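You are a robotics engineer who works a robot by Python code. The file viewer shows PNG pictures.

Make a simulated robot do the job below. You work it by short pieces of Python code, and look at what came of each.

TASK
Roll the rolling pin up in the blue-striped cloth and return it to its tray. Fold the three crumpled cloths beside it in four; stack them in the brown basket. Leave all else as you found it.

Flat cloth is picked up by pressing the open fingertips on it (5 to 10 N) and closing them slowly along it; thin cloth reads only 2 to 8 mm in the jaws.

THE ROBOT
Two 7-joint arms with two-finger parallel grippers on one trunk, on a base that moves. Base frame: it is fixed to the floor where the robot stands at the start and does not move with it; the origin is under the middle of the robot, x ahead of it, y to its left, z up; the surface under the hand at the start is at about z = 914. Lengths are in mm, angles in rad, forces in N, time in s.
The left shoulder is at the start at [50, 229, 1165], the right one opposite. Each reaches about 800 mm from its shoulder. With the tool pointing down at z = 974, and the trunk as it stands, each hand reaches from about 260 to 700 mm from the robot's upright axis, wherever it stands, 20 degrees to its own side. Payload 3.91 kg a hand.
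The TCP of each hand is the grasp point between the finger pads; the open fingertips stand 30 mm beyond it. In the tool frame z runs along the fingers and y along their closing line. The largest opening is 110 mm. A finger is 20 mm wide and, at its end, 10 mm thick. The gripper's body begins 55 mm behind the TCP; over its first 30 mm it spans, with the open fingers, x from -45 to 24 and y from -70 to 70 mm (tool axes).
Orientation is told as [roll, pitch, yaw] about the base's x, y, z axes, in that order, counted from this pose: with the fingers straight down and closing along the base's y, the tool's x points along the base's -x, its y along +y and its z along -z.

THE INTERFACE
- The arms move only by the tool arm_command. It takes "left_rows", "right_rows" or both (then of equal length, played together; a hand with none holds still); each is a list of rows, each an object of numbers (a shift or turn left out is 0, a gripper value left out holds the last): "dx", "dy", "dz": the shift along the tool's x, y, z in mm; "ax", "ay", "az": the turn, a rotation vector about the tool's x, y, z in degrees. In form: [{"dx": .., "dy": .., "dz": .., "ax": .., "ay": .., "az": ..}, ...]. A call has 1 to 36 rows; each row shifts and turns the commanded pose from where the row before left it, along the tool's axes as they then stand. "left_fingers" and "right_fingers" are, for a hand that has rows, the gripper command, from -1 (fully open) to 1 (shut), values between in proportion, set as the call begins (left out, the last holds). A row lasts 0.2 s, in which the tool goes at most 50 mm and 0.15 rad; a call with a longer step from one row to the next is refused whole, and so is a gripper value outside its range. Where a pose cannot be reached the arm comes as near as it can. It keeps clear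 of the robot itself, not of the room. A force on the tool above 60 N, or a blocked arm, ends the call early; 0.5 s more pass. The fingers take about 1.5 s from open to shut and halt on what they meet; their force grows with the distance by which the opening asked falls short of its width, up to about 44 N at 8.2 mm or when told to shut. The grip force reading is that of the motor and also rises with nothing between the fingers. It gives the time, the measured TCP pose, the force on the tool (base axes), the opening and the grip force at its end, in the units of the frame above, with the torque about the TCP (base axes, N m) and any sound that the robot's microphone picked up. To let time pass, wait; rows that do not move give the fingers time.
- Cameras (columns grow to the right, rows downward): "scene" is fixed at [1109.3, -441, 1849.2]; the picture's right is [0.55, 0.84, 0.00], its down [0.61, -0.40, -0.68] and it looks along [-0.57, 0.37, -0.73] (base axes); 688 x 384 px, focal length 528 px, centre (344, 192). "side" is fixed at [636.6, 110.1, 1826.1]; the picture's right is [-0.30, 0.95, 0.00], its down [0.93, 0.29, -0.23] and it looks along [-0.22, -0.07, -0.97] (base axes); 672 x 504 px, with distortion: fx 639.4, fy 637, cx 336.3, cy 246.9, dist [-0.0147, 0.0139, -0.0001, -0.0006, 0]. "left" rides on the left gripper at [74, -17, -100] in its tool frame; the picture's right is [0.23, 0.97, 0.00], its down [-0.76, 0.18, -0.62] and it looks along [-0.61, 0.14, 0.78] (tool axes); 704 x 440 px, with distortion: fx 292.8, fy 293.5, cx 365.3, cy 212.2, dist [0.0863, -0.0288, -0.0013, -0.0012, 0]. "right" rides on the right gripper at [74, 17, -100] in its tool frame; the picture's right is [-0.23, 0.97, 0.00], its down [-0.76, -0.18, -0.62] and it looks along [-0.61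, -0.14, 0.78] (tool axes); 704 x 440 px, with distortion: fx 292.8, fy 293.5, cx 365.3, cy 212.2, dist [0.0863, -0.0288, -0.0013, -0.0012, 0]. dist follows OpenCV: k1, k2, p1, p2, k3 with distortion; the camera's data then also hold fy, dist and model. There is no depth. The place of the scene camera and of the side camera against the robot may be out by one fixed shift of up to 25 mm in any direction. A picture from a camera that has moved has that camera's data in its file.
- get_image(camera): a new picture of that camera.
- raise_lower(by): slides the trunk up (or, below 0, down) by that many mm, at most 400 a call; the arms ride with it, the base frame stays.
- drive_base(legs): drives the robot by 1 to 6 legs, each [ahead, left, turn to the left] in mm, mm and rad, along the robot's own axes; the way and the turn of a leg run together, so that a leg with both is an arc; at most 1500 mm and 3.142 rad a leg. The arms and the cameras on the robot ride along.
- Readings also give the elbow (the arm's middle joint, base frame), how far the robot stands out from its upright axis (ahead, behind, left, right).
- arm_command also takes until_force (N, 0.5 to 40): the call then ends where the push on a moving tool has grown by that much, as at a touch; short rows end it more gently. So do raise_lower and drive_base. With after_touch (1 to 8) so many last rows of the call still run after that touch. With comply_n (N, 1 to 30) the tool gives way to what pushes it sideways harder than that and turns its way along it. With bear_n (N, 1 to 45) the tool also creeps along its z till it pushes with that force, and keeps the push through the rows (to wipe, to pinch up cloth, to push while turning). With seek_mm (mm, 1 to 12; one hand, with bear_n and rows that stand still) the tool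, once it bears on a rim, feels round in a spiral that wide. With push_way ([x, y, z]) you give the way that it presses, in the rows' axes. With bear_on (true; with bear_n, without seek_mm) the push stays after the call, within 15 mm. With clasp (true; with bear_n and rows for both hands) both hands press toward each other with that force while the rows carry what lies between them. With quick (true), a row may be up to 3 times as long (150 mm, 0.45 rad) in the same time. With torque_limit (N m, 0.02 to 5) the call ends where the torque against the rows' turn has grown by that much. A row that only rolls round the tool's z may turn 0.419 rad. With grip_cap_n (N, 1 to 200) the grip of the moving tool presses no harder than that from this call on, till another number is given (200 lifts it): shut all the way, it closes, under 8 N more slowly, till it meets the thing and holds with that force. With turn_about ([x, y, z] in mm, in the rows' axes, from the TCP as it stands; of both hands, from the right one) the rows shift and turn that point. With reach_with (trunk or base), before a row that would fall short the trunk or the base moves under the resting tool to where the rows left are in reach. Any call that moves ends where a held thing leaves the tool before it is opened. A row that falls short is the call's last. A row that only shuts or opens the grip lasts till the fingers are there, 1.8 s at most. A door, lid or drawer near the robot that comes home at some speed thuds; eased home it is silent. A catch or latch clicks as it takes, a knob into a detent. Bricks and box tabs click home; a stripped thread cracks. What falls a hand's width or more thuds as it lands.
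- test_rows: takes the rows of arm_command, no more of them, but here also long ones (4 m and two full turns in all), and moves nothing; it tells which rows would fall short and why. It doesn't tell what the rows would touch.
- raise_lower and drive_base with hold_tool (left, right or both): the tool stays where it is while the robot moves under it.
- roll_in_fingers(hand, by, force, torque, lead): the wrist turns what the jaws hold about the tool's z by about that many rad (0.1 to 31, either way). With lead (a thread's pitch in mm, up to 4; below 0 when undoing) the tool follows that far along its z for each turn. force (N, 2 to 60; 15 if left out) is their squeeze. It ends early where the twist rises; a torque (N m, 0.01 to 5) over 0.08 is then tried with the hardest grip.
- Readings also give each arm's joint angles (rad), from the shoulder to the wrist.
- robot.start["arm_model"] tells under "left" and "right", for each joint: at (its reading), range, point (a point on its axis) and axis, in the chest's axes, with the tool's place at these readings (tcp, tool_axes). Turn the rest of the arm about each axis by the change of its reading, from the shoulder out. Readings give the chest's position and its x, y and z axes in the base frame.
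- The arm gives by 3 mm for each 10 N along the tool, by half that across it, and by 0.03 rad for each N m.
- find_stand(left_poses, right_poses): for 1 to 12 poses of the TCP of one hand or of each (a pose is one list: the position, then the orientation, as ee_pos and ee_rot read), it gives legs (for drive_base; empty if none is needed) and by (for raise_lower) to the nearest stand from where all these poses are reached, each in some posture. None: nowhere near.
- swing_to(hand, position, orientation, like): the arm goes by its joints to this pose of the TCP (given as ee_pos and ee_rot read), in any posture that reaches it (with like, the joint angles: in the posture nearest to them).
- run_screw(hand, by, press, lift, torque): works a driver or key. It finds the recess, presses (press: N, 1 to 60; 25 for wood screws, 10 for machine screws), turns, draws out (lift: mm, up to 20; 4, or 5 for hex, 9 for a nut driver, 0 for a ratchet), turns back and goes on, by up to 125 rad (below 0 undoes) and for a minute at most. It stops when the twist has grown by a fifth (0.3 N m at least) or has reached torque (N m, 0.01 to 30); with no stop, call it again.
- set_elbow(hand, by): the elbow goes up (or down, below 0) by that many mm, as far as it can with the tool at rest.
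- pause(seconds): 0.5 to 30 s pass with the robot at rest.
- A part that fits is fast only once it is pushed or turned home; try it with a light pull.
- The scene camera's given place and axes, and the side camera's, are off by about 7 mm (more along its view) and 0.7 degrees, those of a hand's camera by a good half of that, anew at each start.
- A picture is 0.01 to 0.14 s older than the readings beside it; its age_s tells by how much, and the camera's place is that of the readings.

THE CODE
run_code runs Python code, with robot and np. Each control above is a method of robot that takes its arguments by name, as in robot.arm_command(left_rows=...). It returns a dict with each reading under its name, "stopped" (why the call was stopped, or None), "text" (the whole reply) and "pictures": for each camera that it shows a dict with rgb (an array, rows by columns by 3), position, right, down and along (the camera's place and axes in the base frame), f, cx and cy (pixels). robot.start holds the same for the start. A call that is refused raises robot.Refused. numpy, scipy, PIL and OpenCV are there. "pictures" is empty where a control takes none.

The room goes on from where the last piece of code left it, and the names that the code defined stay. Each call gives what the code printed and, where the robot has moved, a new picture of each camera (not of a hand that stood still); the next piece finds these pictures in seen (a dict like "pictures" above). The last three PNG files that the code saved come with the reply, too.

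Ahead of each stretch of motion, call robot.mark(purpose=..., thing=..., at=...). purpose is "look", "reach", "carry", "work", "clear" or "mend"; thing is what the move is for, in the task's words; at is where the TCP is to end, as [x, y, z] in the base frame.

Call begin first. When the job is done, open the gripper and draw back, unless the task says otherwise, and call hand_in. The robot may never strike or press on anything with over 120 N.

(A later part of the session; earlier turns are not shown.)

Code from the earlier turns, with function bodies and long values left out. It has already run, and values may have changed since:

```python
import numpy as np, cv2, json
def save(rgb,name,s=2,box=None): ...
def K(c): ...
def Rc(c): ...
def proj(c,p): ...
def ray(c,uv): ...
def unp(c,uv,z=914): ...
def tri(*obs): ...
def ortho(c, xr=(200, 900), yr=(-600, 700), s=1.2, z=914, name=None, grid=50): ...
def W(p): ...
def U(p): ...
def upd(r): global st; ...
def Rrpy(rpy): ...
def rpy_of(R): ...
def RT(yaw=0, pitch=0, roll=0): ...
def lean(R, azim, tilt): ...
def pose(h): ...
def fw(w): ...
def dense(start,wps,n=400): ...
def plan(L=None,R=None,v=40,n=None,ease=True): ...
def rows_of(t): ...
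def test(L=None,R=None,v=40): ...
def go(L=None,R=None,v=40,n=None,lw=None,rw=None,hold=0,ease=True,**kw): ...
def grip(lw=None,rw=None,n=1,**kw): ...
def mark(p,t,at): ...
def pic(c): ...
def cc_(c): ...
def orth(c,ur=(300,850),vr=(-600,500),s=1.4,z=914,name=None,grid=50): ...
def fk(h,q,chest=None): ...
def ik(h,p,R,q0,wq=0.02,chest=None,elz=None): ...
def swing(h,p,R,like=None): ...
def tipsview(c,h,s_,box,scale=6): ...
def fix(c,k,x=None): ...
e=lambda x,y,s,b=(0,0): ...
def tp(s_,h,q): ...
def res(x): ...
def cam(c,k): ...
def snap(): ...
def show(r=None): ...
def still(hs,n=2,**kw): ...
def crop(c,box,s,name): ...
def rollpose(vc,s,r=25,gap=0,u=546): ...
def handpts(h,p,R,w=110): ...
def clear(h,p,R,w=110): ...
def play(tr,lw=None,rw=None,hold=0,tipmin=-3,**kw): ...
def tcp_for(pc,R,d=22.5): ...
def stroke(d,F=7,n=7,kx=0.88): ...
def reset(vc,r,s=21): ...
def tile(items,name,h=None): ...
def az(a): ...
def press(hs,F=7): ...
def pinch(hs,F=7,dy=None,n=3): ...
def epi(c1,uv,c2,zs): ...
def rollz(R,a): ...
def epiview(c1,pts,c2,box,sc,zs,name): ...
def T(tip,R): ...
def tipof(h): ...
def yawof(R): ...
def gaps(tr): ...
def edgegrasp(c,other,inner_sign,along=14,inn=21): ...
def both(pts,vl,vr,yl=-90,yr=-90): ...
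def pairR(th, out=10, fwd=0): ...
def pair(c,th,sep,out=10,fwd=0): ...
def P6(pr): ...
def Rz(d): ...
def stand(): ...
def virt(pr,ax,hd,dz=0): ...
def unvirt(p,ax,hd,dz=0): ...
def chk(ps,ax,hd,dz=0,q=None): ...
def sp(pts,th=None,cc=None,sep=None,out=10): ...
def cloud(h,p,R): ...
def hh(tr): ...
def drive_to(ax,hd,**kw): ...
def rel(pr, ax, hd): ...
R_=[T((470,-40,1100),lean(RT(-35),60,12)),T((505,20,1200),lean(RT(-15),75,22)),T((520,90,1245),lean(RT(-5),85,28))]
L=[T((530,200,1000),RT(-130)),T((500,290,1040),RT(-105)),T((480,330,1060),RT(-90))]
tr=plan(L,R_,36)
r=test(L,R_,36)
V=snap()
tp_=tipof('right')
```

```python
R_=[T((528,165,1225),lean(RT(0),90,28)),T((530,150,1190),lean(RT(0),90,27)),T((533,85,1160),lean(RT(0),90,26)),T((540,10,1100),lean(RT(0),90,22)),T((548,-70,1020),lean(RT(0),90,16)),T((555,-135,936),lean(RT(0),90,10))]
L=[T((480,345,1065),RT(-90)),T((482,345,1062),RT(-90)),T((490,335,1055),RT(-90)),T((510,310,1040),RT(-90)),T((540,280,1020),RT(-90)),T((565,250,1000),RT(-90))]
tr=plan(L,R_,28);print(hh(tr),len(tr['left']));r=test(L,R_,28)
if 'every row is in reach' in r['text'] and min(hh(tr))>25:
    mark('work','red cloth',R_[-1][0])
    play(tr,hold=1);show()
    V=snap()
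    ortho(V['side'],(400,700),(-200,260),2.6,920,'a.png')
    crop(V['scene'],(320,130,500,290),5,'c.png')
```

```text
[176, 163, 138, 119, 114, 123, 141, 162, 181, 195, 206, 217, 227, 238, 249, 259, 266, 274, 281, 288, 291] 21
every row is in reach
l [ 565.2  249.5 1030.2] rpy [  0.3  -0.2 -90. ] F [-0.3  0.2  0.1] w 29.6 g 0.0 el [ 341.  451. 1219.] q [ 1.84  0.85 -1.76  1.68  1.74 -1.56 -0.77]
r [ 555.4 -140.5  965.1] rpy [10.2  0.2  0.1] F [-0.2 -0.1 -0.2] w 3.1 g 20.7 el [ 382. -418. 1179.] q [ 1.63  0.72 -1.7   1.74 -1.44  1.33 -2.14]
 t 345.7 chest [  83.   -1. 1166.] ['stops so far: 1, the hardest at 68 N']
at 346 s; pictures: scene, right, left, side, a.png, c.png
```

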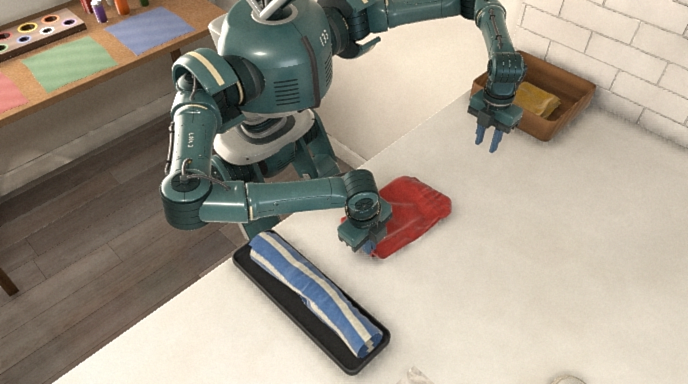

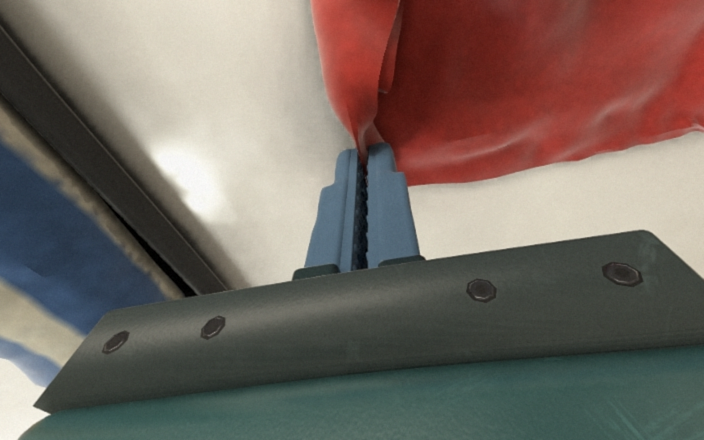

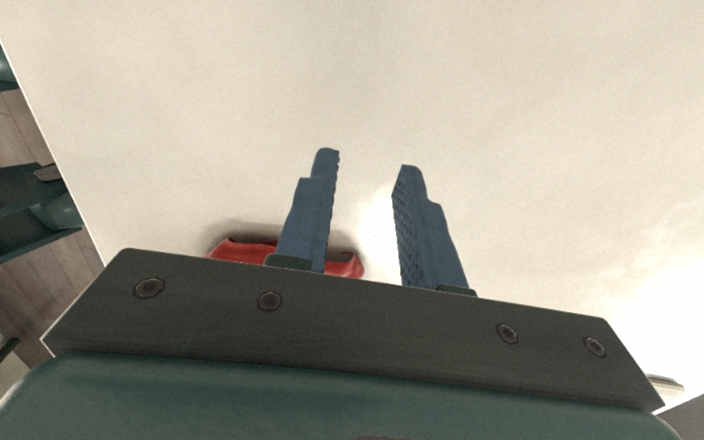

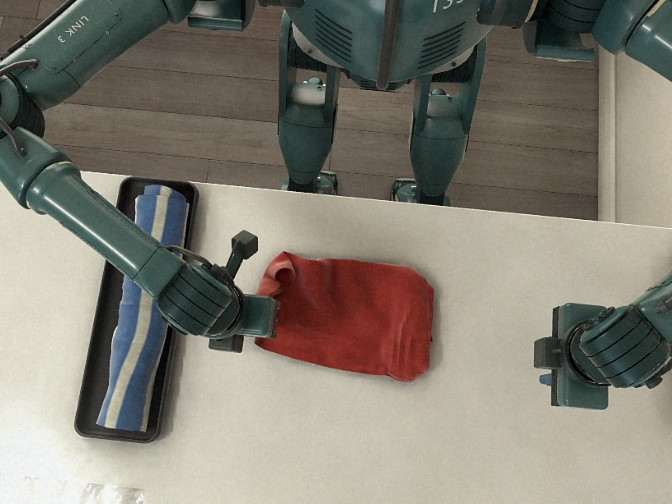

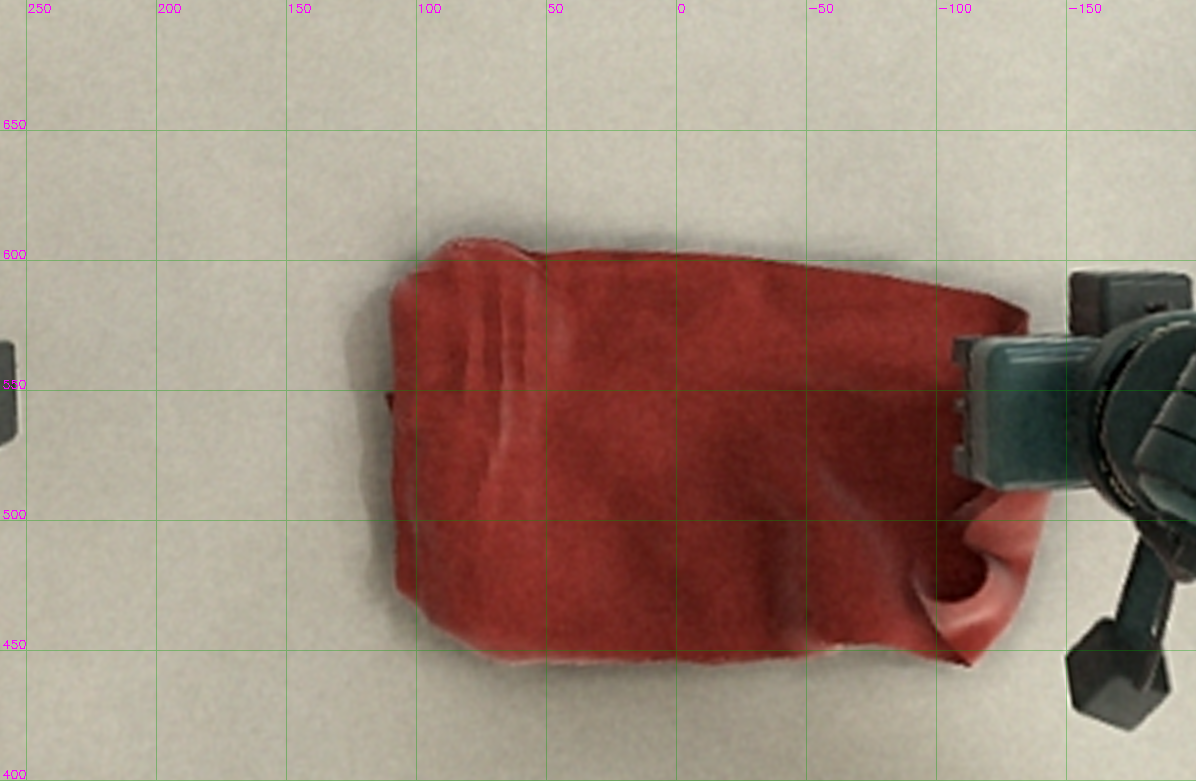

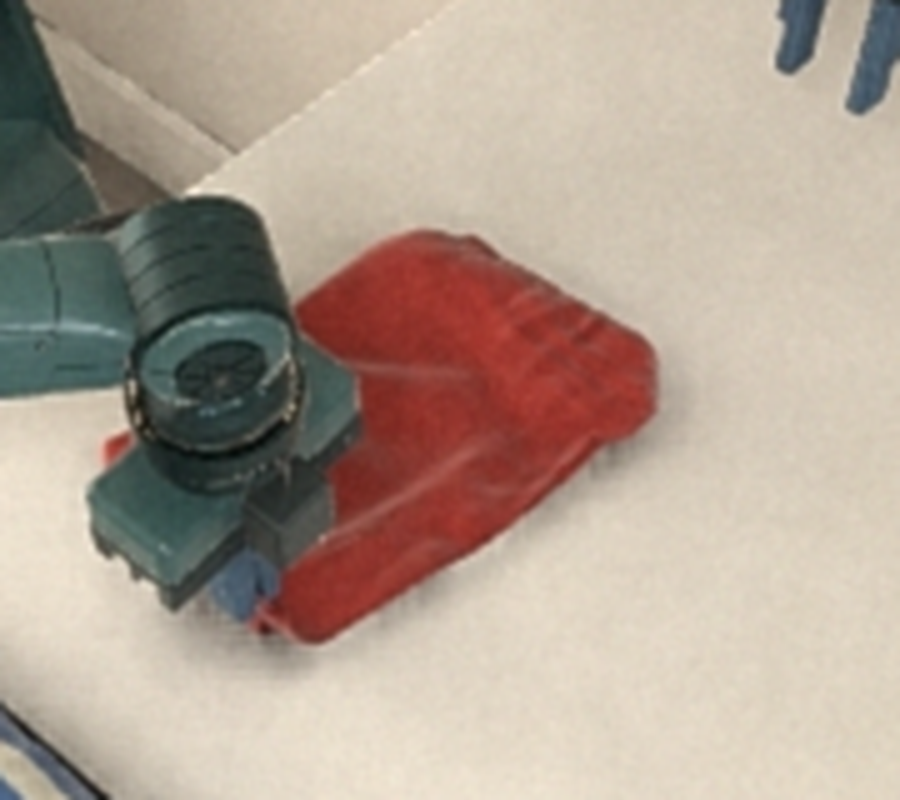

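```python
p_,Rr=pose('right')
mark('clear','red cloth',p_+[20,0,50])
go(R=[(p_+[0,-8,-10],Rr)],n=2)
grip(rw=32)
R_=[(p_+[0,-14,16],Rr),T((565,-145,975),RT(-40)),T((578,-135,972),RT(-85))];L=[T((570,190,995),RT(-90)),T((585,140,980),RT(-90)),T((590,112,970),RT(-90))]
tr=plan(L,R_,40);print(hh(tr));play(tr);show()
V=snap()
crop(V['right'],(200,0,560,260),3.2,'a.png');crop(V['left'],(200,60,520,290),3.6,'b.png')
crop(V['scene'],(330,150,480,290),6.5,'c.png')
```

```text
[301, 285, 252, 230, 214, 200, 189, 174, 157, 143, 131, 121, 112, 104, 98, 94, 93]
l [589.5 111.5 999.9] rpy [  0.3   0.2 -90. ] F [0.  0.1 0.2] w 29.6 g 0.1 el [ 412.  353. 1212.] q [ 1.74  0.47 -1.74  1.5   1.73 -1.48 -0.56]
r [ 577.6 -134.6 1002.2] rpy [ -0.1  -0.2 -85.1] F [ 0.1 -0.3 -0.1] w 32.2 g 0.1 el [ 404. -378. 1214.] q [ 1.76  0.57 -1.75  1.6  -1.42  1.49 -0.64]
 t 351.0 chest [  83.   -1. 1166.] ['stops so far: 1, the hardest at 68 N']
at 351 s; pictures: scene, right, left, side, a.png, b.png, c.png
```

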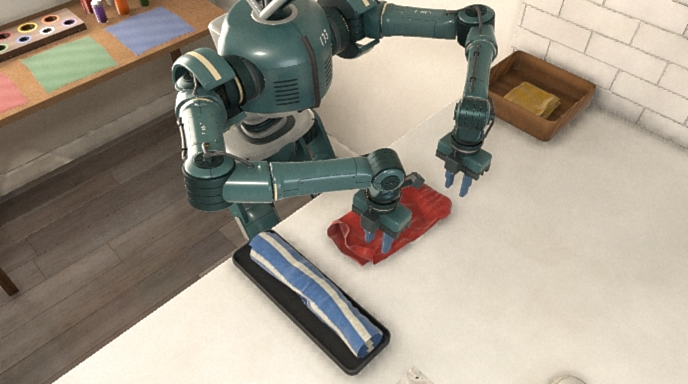

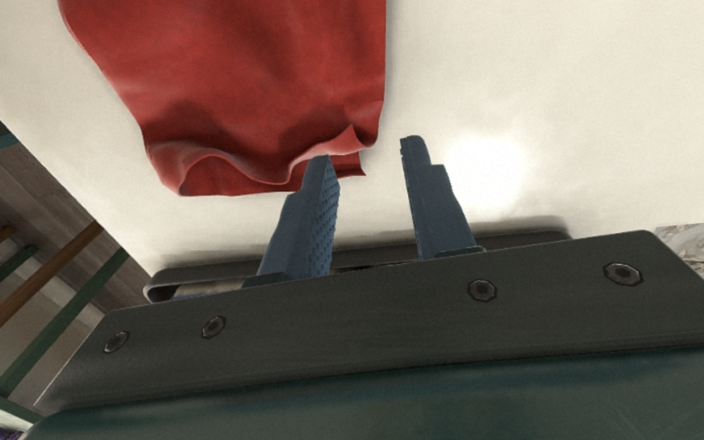

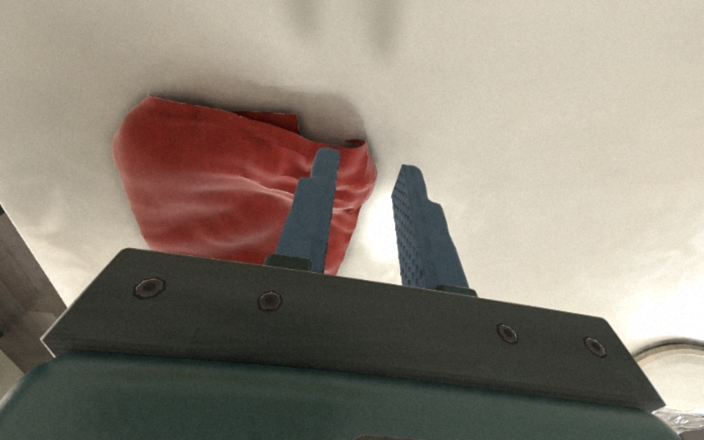

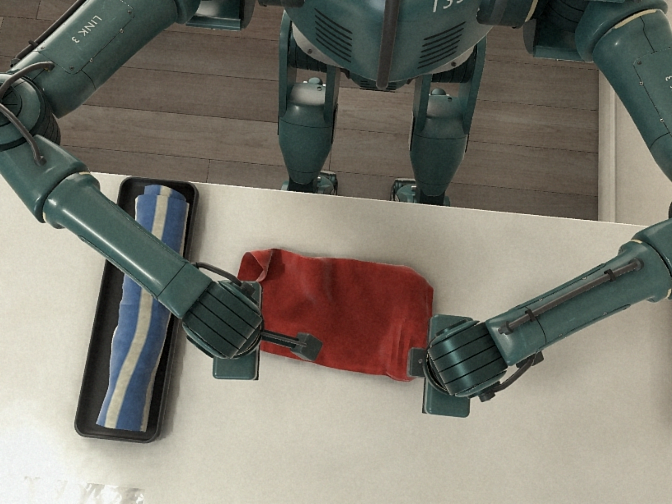

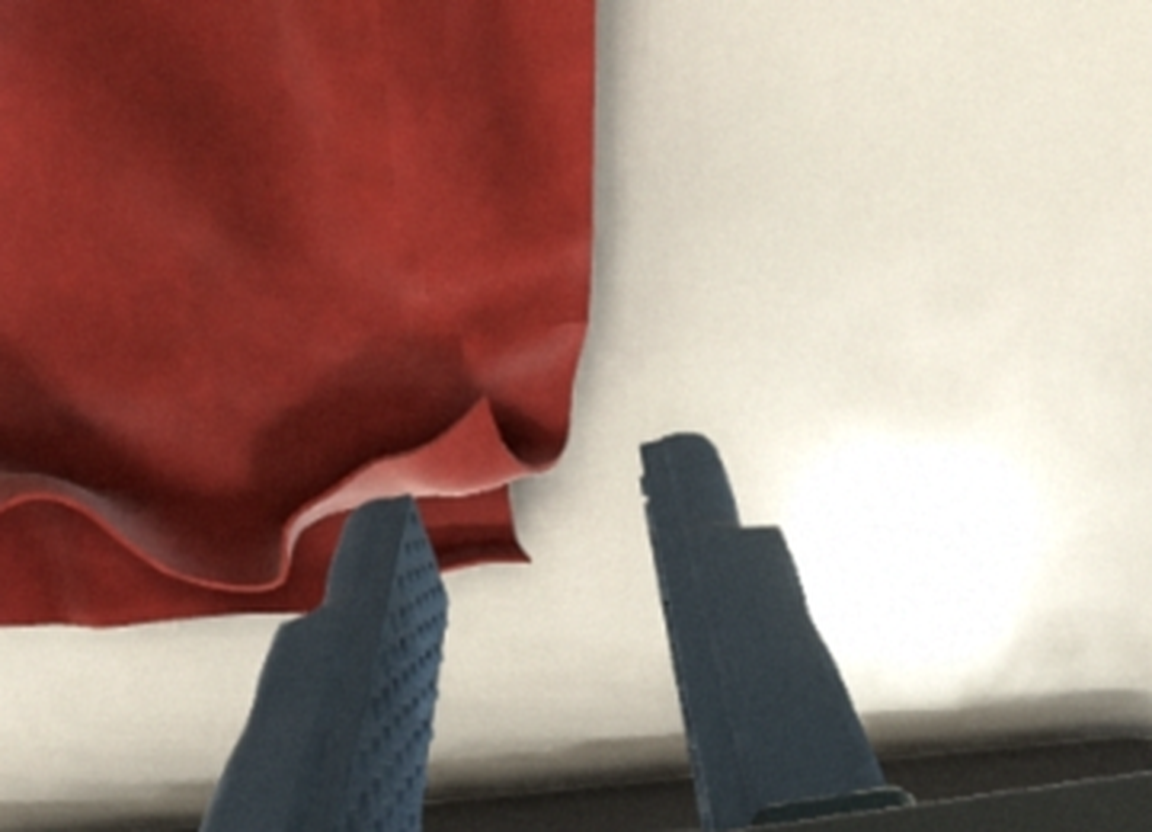

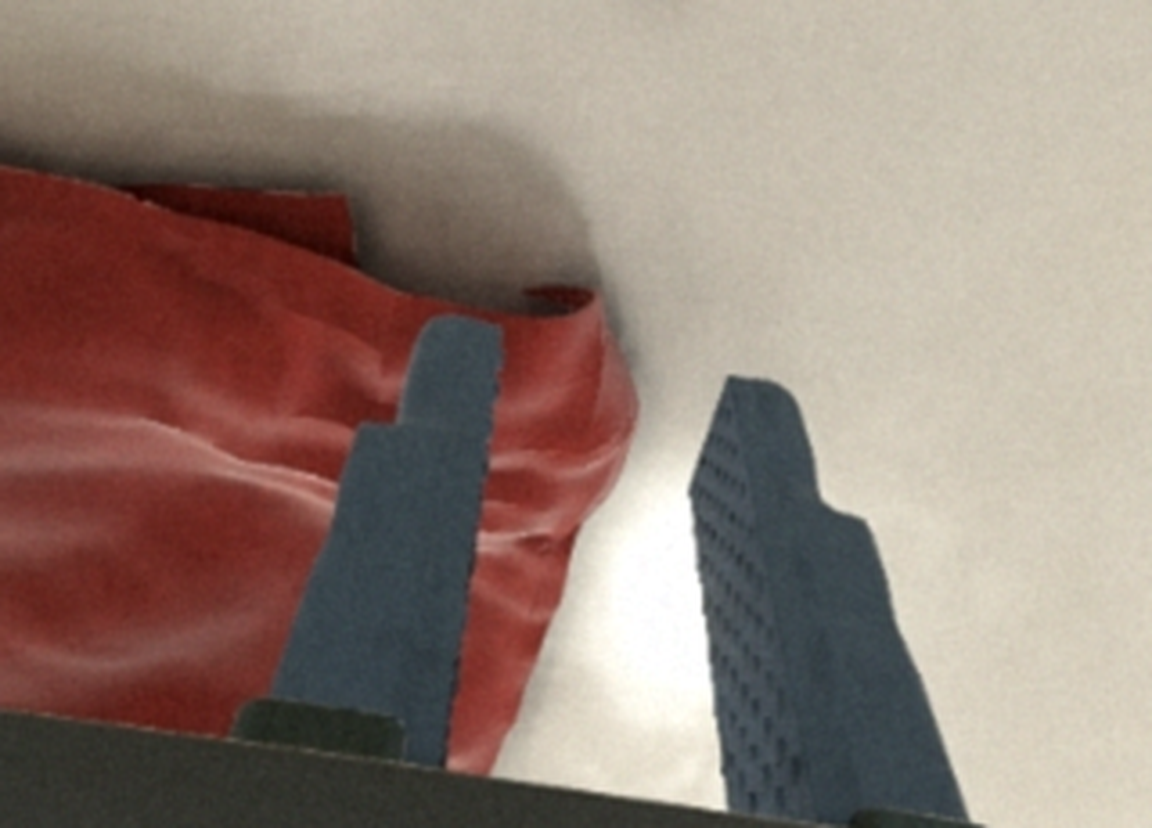

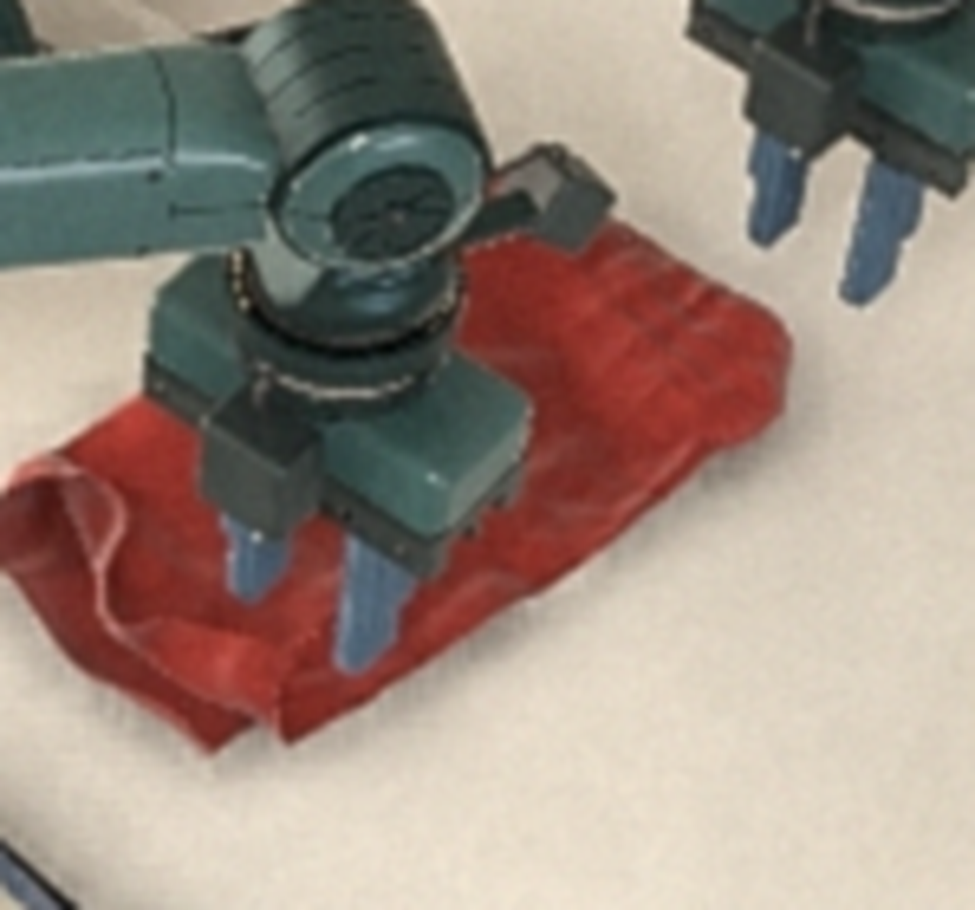

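```python
r_=lambda x,y:e(x,y,3.2,(200,0));s_=lambda x,y:e(x,y,6.5,(330,150));l_=lambda x,y:e(x,y,3.6,(200,60))
print('Ctip',tri((V['right'],r_(487,398)),(V['scene'],s_(285,655))))
print('Cbase',tri((V['right'],r_(555,465)),(V['scene'],s_(288,742))))
print('D',tri((V['right'],r_(530,562)),(V['scene'],s_(210,752))))
print('A',unp(V['left'],[l_(347,196)],917),'Btip',unp(V['left'],[l_(524,291)],915.5))
ortho(V['right'],(520,640),(-190,-70),6,917,'a.png',grid=20)
ortho(V['left'],(520,640),(20,140),6,922,'b.png',grid=20)
```

```text
Ctip (array([ 567.5, -129.7,  934.9]), [1.5, 1.5])
Cbase (array([ 581.5, -148.1,  921.7]), [3.2, 3.2])
D (array([ 570.8, -169.7,  924. ]), [0.1, 0.1])
A [[545.14105294 112.00265171 917.        ]] Btip [[577.48928565 101.5022696  915.5       ]]
at 351 s; pictures: a.png, b.png
```

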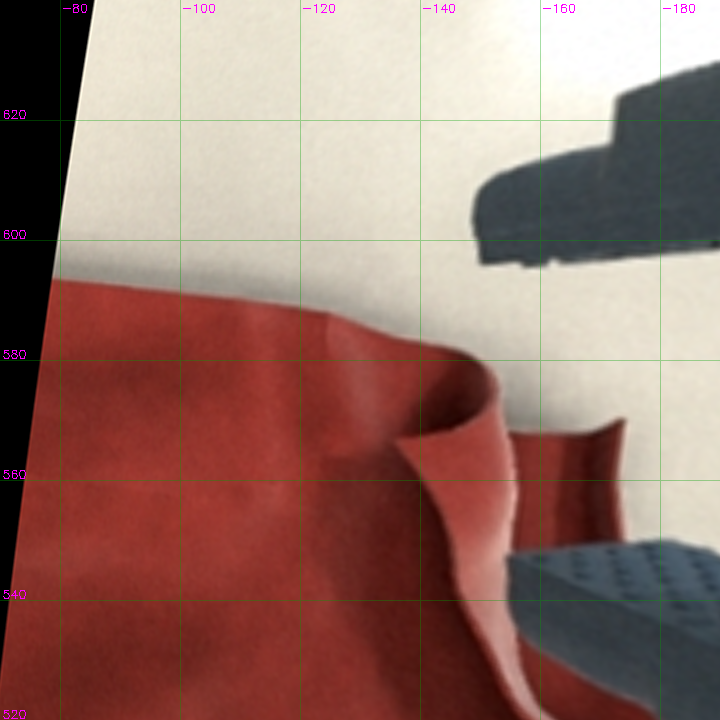

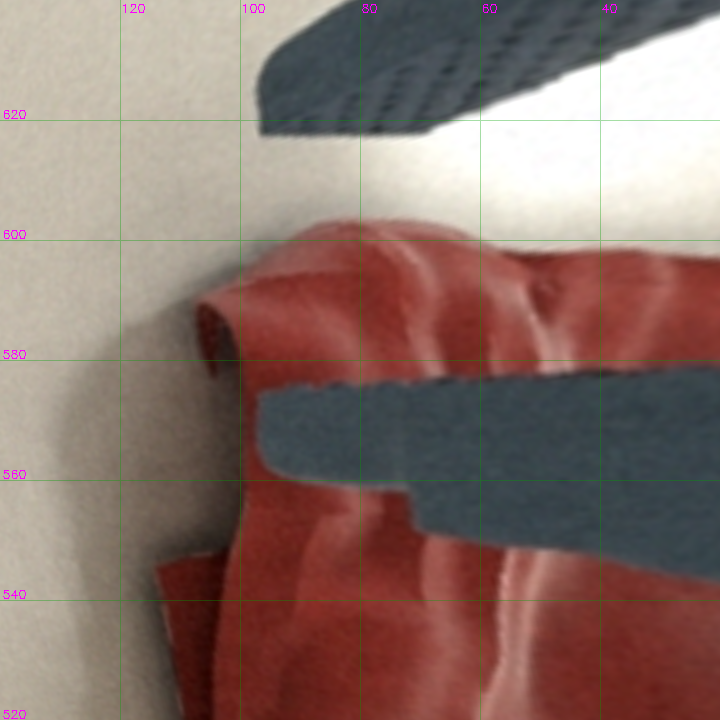

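```python
L=[T((592,92,955),RT(-90)),T((592,85,935),RT(-90)),T((592,85,920),RT(-90))]
R_=[T((567,-138,962),RT(-25)),T((563,-139,945),RT(0)),T((563,-139,920.5),RT(0))]
tr=plan(L,R_,30);print(hh(tr),len(tr['left']))
mark('reach','red cloth',L[-1][0])
play(tr,lw=34,rw=32);show()
V0=snap()
grip(rw=0,n=1,grip_cap_n=20)
pinch(['left'],7)
tl,tr_=tipof('left'),tipof('right');print(tl,tr_)
mark('work','red cloth',tl+[-20,0,75])
go([T(tl+[-18,0,45],RT(-90))],[T(tr_+[-8,0,45],lean(RT(0),90,8))],v=20);show()
V=snap()
tile([(V0['left'],(230,60,510,260),2.2),(V0['right'],(230,60,510,260),2.2)],'a.png')
tile([(V['left'],(180,20,540,280),1.8),(V['right'],(200,20,560,280),1.8)],'b.png')
crop(V['scene'],(320,130,490,290),6,'c.png')
```

```text
[91, 90, 89, 89, 89, 89, 90, 91, 92, 95, 97, 101, 105, 109, 109, 109, 108, 108, 107, 106, 107] 21
l [592.3  85.7 948.9] rpy [ -0.1  -0.1 -89.9] F [-0.1  0.   0.2] w 33.7 g 0.1 el [ 424.  329. 1189.] q [ 1.66  0.39 -1.79  1.44  1.68 -1.4  -0.54]
r [ 563.2 -139.3  950.5] rpy [ 0.1 -0.1 -0.1] F [ 0.3 -0.3  0. ] w 32.2 g 0.0 el [ 401. -389. 1184.] q [ 1.65  0.61 -1.76  1.68 -1.52  1.42 -2.08]
 t 355.5 chest [  83.   -1. 1167.] ['stops so far: 1, the hardest at 68 N']
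l [592.3  85.5 945.5] rpy [ -0.2  -0.1 -89.9] F [-0.1  0.6  5.9] w 33.7 g 0.1 el [ 424.  330. 1186.] q [ 1.65  0.38 -1.79  1.44  1.68 -1.39 -0.54]
r [ 563.3 -138.4  950.5] rpy [ 0.1 -0.1 -0.1] F [ 0.   0.1 -0.2] w 2.0 g 22.6 el [ 402. -389. 1183.] q [ 1.65  0.61 -1.76  1.67 -1.52  1.42 -2.08]
 t 359.2 chest [  83.   -1. 1167.] ['stops so far: 1, the hardest at 68 N']
l [591.9  85.3 945.4] rpy [ -0.2   0.  -90. ] F [-0.4  0.9  5.8] w 2.5 g 22.6 el [ 425.  328. 1186.] q [ 1.65  0.38 -1.79  1.44  1.67 -1.4  -0.54]
r [ 563.2 -138.5  950.7] rpy [ 0.1 -0.1 -0.1] F [-0.1 -0.2  0. ] w 2.0 g 23.2 el [ 402. -389. 1183.] q [ 1.65  0.61 -1.76  1.67 -1.52  1.42 -2.08]
 t 361.9 chest [  82.   -1. 1167.] ['stops so far: 1, the hardest at 68 N']
[591.82286336  85.28974775 915.40024   ] [ 563.21276333 -138.47985244  920.70003   ]
l [574.   85.4 987.8] rpy [ -0.3  -0.1 -90. ] F [0.  0.1 0. ] w 2.3 g 22.2 el [ 418.  341. 1206.] q [ 1.72  0.42 -1.74  1.53  1.71 -1.47 -0.49]
r [ 555.8 -143.5  995.7] rpy [ 8.2 -0.1 -0. ] F [-0.3 -0.  -0.1] w 2.0 g 22.9 el [ 382. -416. 1192.] q [ 1.68  0.72 -1.66  1.74 -1.42  1.42 -2.13]
 t 363.4 chest [  83.   -1. 1167.] ['stops so far: 1, the hardest at 68 N']
at 363 s; pictures: scene, right, left, side, a.png, b.png, c.png
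```

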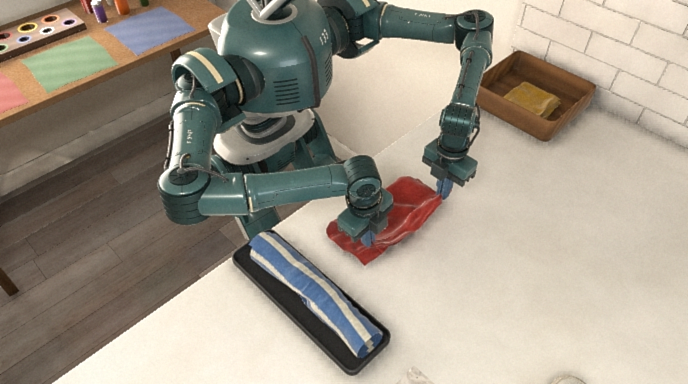

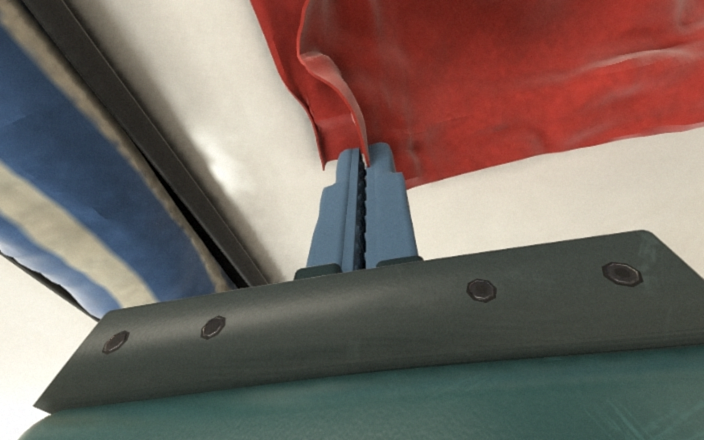

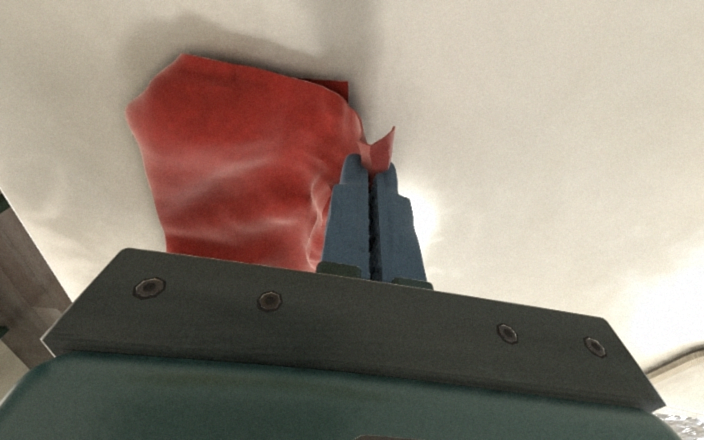

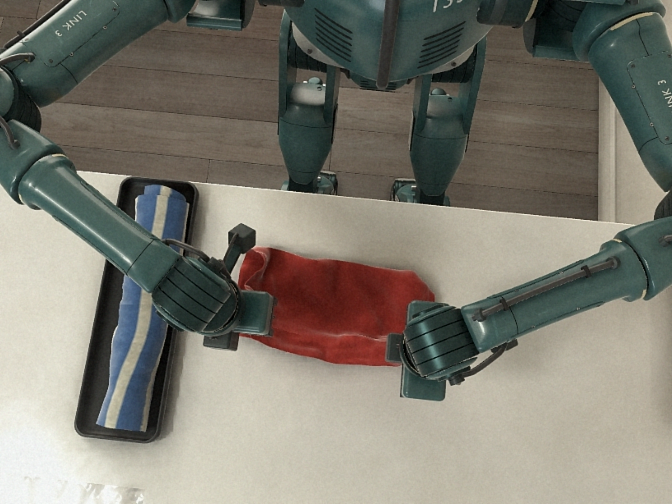

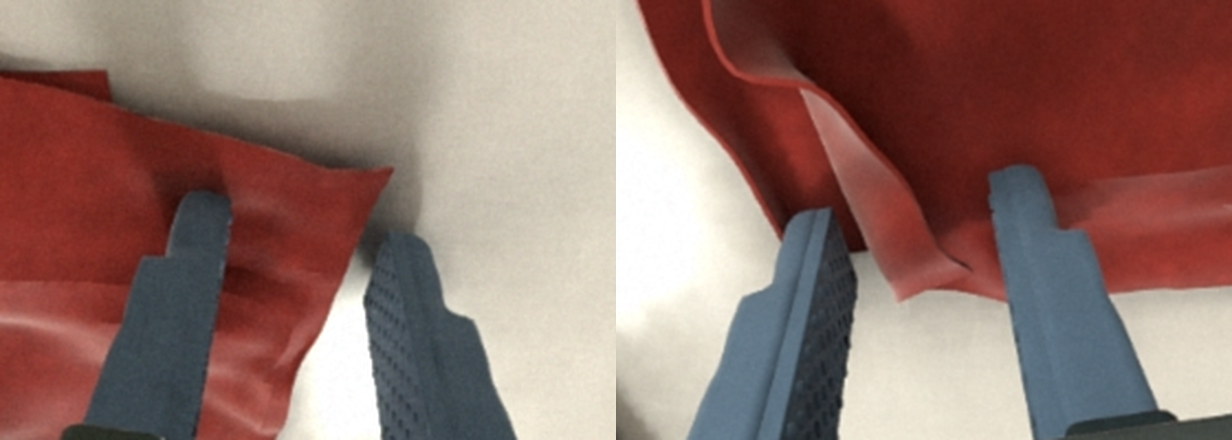

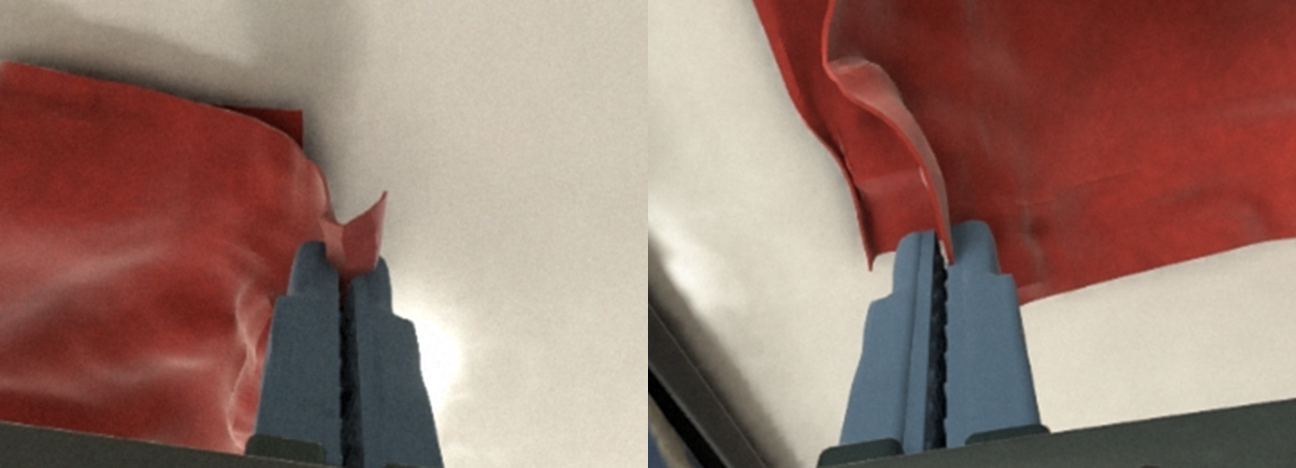

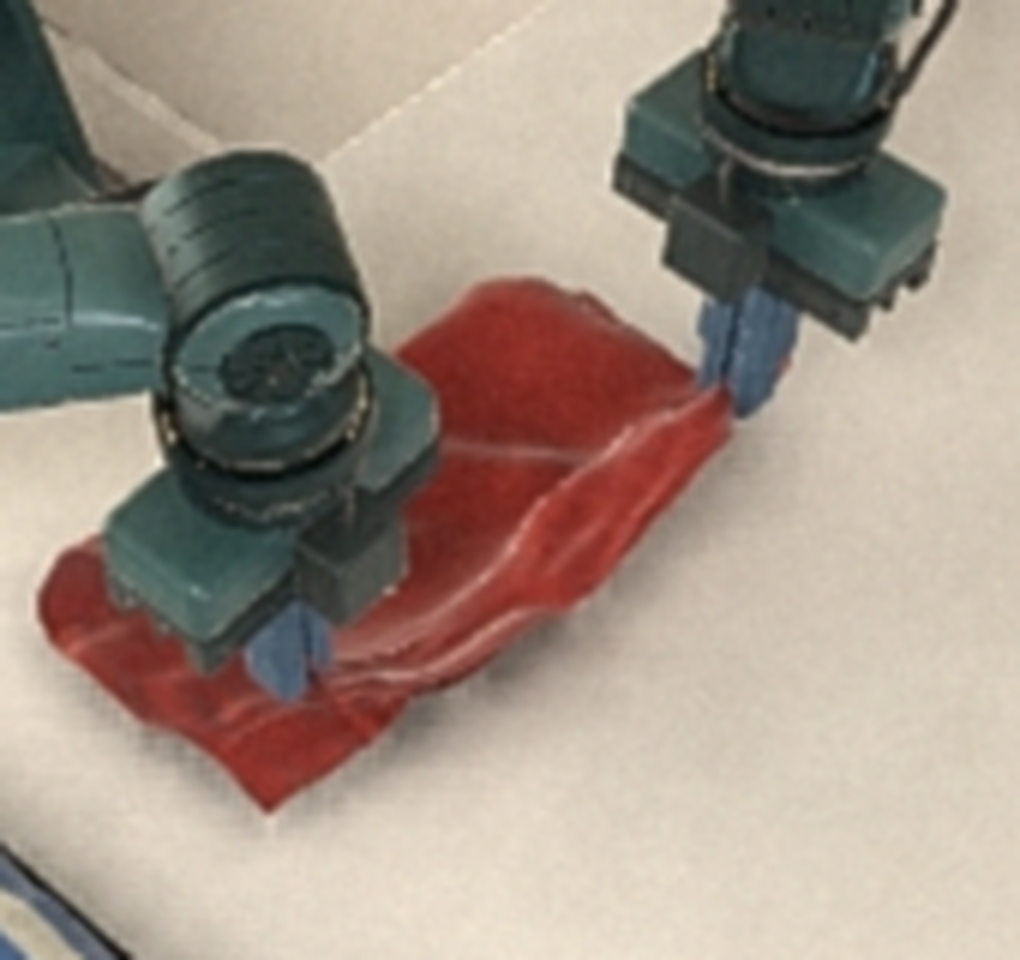

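```python
def RR(f,s): return lean(lean(RT(0),90,s),0,f)
L=[T((530,88,1000),lean(RT(-90),0,5)),T((465,90,1040),lean(RT(-90),0,10)),T((405,90,1025),lean(RT(-90),0,12))]
R_=[T((528,-147,1000),RR(10,14)),T((468,-150,1040),RR(22,18)),T((412,-150,1025),RR(28,18))]
tr=plan(L,R_,24);print(hh(tr),gaps(tr));r=test(L,R_,24)
if 'every row is in reach' in r['text']:
    mark('work','red cloth',L[-1][0])
    play(tr,hold=1);show()
    V=snap()
    ortho(V['side'],(340,640),(-220,180),2.6,917,'a.png')
    tile([(V['left'],(200,0,600,280),1.7),(V['right'],(280,0,680,280),1.7)],'b.png')
    crop(V['scene'],(300,110,470,280),6,'c.png')
```

```text
[123, 126, 132, 139, 144, 148, 152, 154, 155, 155, 155, 155] [225, 227, 230, 233, 235, 238, 239, 240, 240, 240, 240, 240]
right hand would fall short: row 9, 10, 11 (row 9: joint 4 at its end (1 is at the shoulder); short by 6.0 mm and 0.017 rad; the last pose is in reach with the trunk moved by -100.0 mm; with reach_with the robot looks for a place from which the rows are in reach)
at 363 s; pictures: scene, side
```

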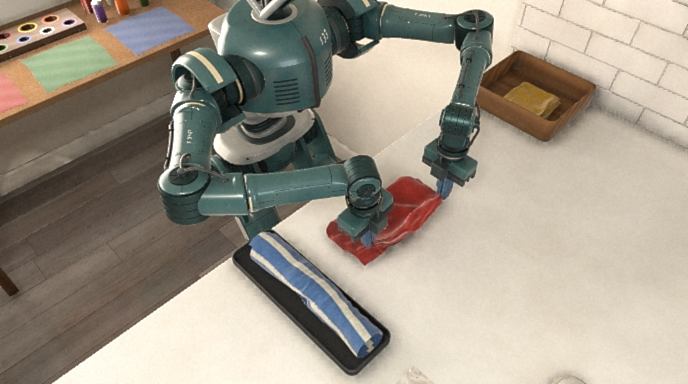

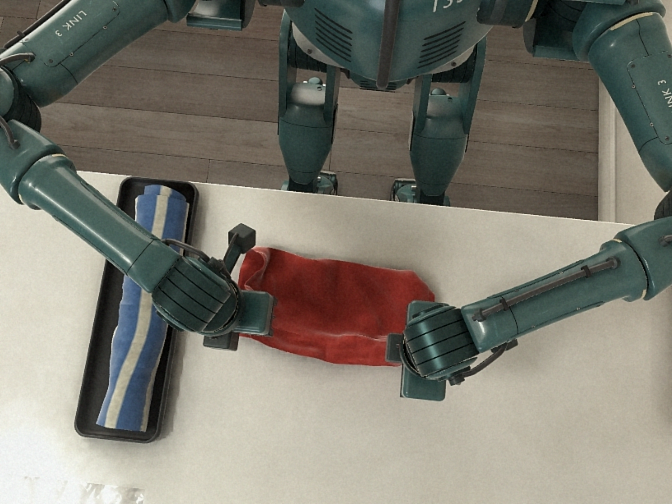

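```python
R_=[T((528,-147,1000),RR(6,10)),T((468,-150,1040),RR(10,12)),T((414,-150,1025),RR(12,12))]
tr=plan(L,R_,24);r=test(L,R_,24)
if 'every row is in reach' in r['text']:
    mark('work','red cloth',L[-1][0])
    play(tr,hold=1);show()
    V=snap()
    ortho(V['side'],(340,640),(-220,180),2.6,917,'a.png')
    tile([(V['left'],(200,0,600,280),1.7),(V['right'],(280,0,680,280),1.7)],'b.png')
    crop(V['scene'],(300,110,470,280),6,'c.png')
```

```text
every row is in reach
l [ 398.5   90.2 1052.5] rpy [ 12.1  -0.1 -90. ] F [-0.1 -1.8  0.1] w 2.3 g 22.6 el [ 377.  389. 1267.] q [ 1.96  0.6  -1.65  2.34  1.69 -1.48  0.15]
r [ 408.3 -155.6 1053.6] rpy [ 12.  -11.4   0.3] F [-0.2  1.6 -0.2] w 2.1 g 21.8 el [ 304. -487. 1212.] q [ 1.83  1.05 -1.55  2.44 -1.45  1.39 -1.75]
 t 366.0 chest [  83.   -1. 1167.] ['stops so far: 1, the hardest at 68 N']
at 366 s; pictures: scene, right, left, side, a.png, b.png, c.png
```

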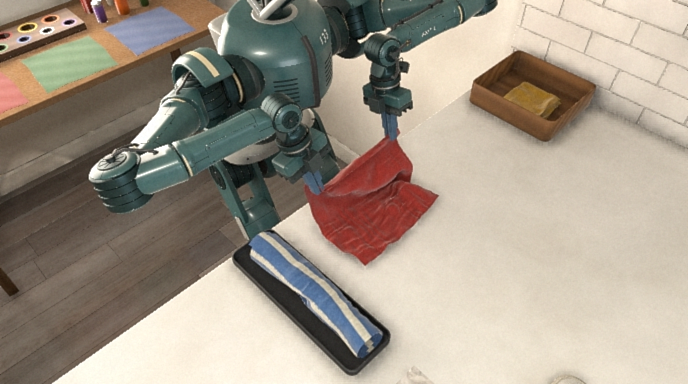

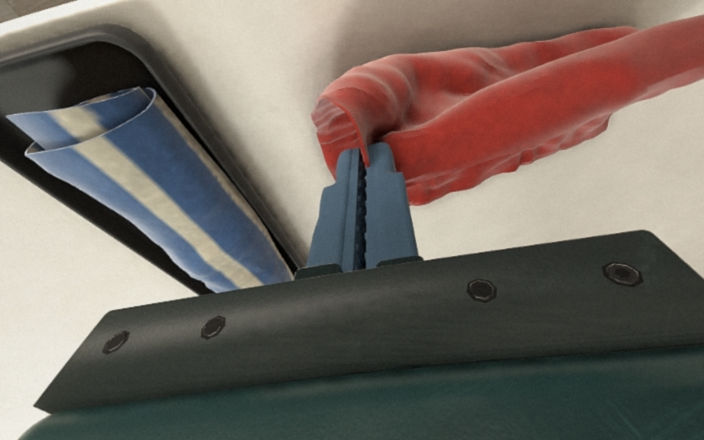

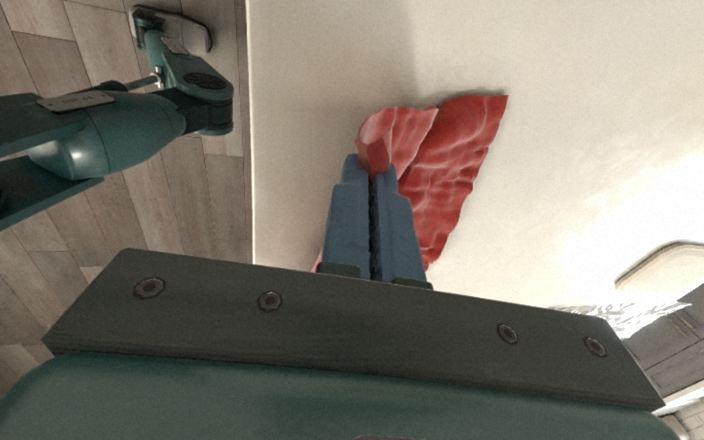

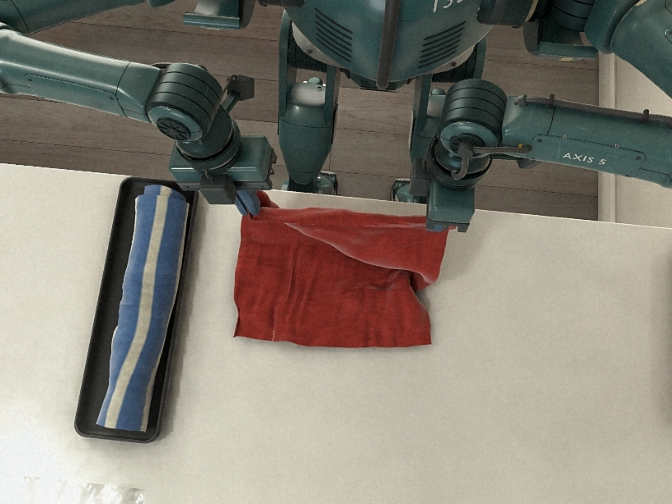

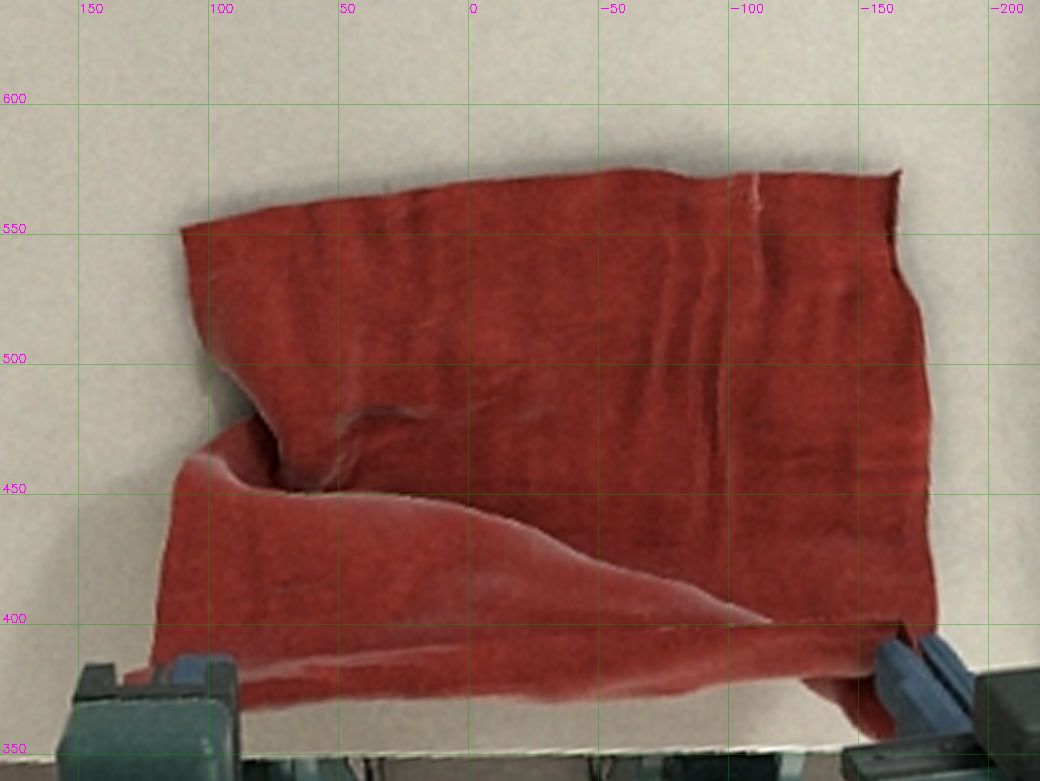

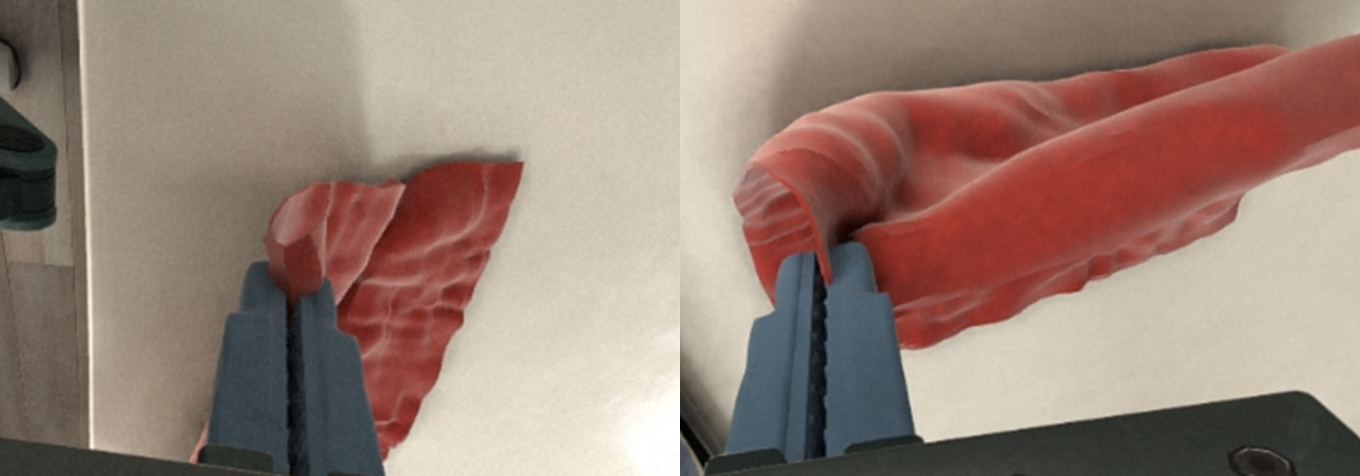

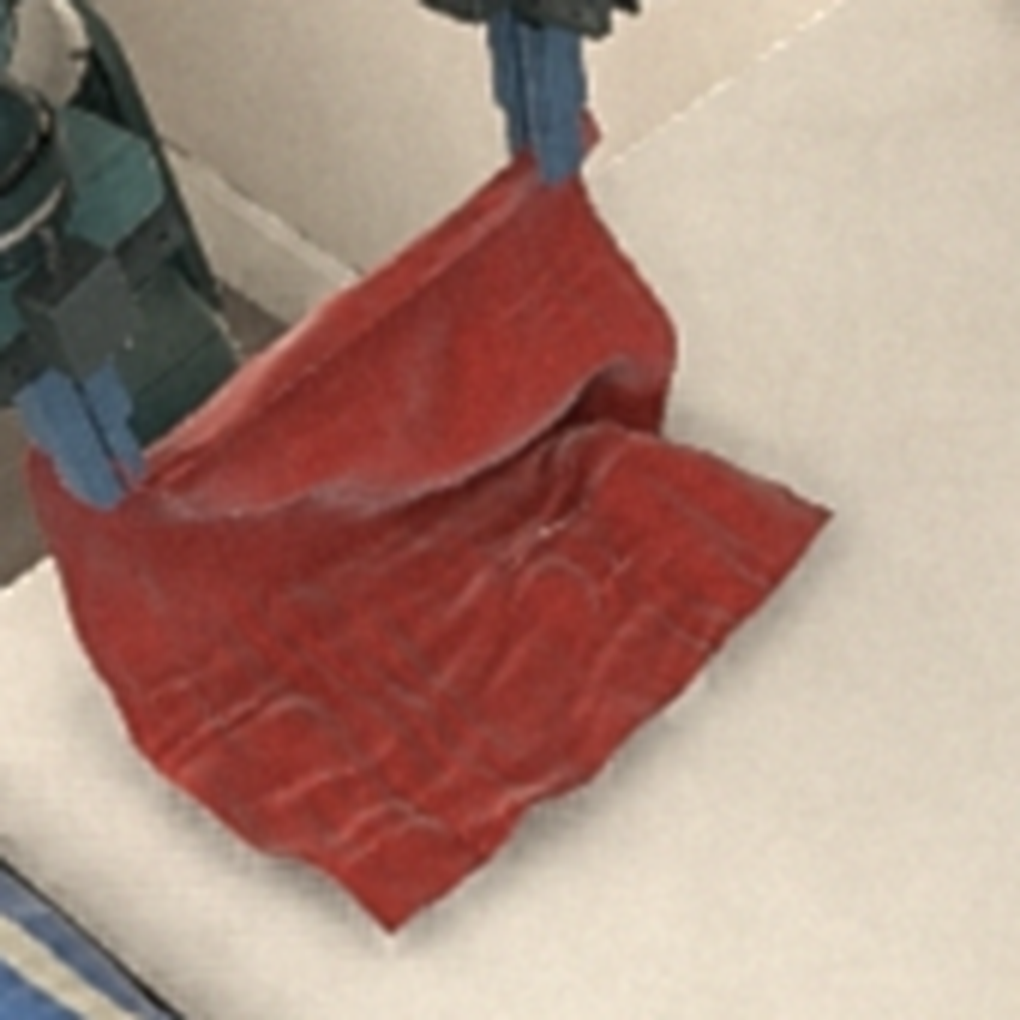

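```python
def two(pts,vl=88,vr=-148):
    return [T((u,vl,z),lean(RT(-90),0,f)) for u,z,f in pts],[T((u+6,vr,z),RR(f,12)) for u,z,f in pts]
L,R_=two([(445,1090,14),(505,1152,18)])
r=test(L,R_,26)
mark('work','red cloth',L[-1][0])
go(L,R_,v=26,hold=1);show()
V=snap();crop(V['scene'],(300,70,470,280),4.5,'a.png')
ortho(V['side'],(340,640),(-220,180),2.6,917,'b.png')
```

```text
every row is in reach
l [ 495.6   87.9 1180.7] rpy [ 18.1   0.  -90.3] F [-0.1 -0.2  0.2] w 2.3 g 22.5 el [ 366.  375. 1308.] q [ 2.11  0.55 -1.53  1.89  1.8  -1.65 -0.22]
r [ 501.2 -154.5 1180.4] rpy [ 11.9 -18.5  -0.4] F [-0.1  0.  -0.2] w 2.0 g 22.8 el [ 328. -454. 1259.] q [ 2.    0.88 -1.43  2.   -1.33  1.56 -1.98]
 t 368.2 chest [  83.   -1. 1166.] ['stops so far: 1, the hardest at 68 N']
at 368 s; pictures: scene, right, left, side, a.png, b.png
```

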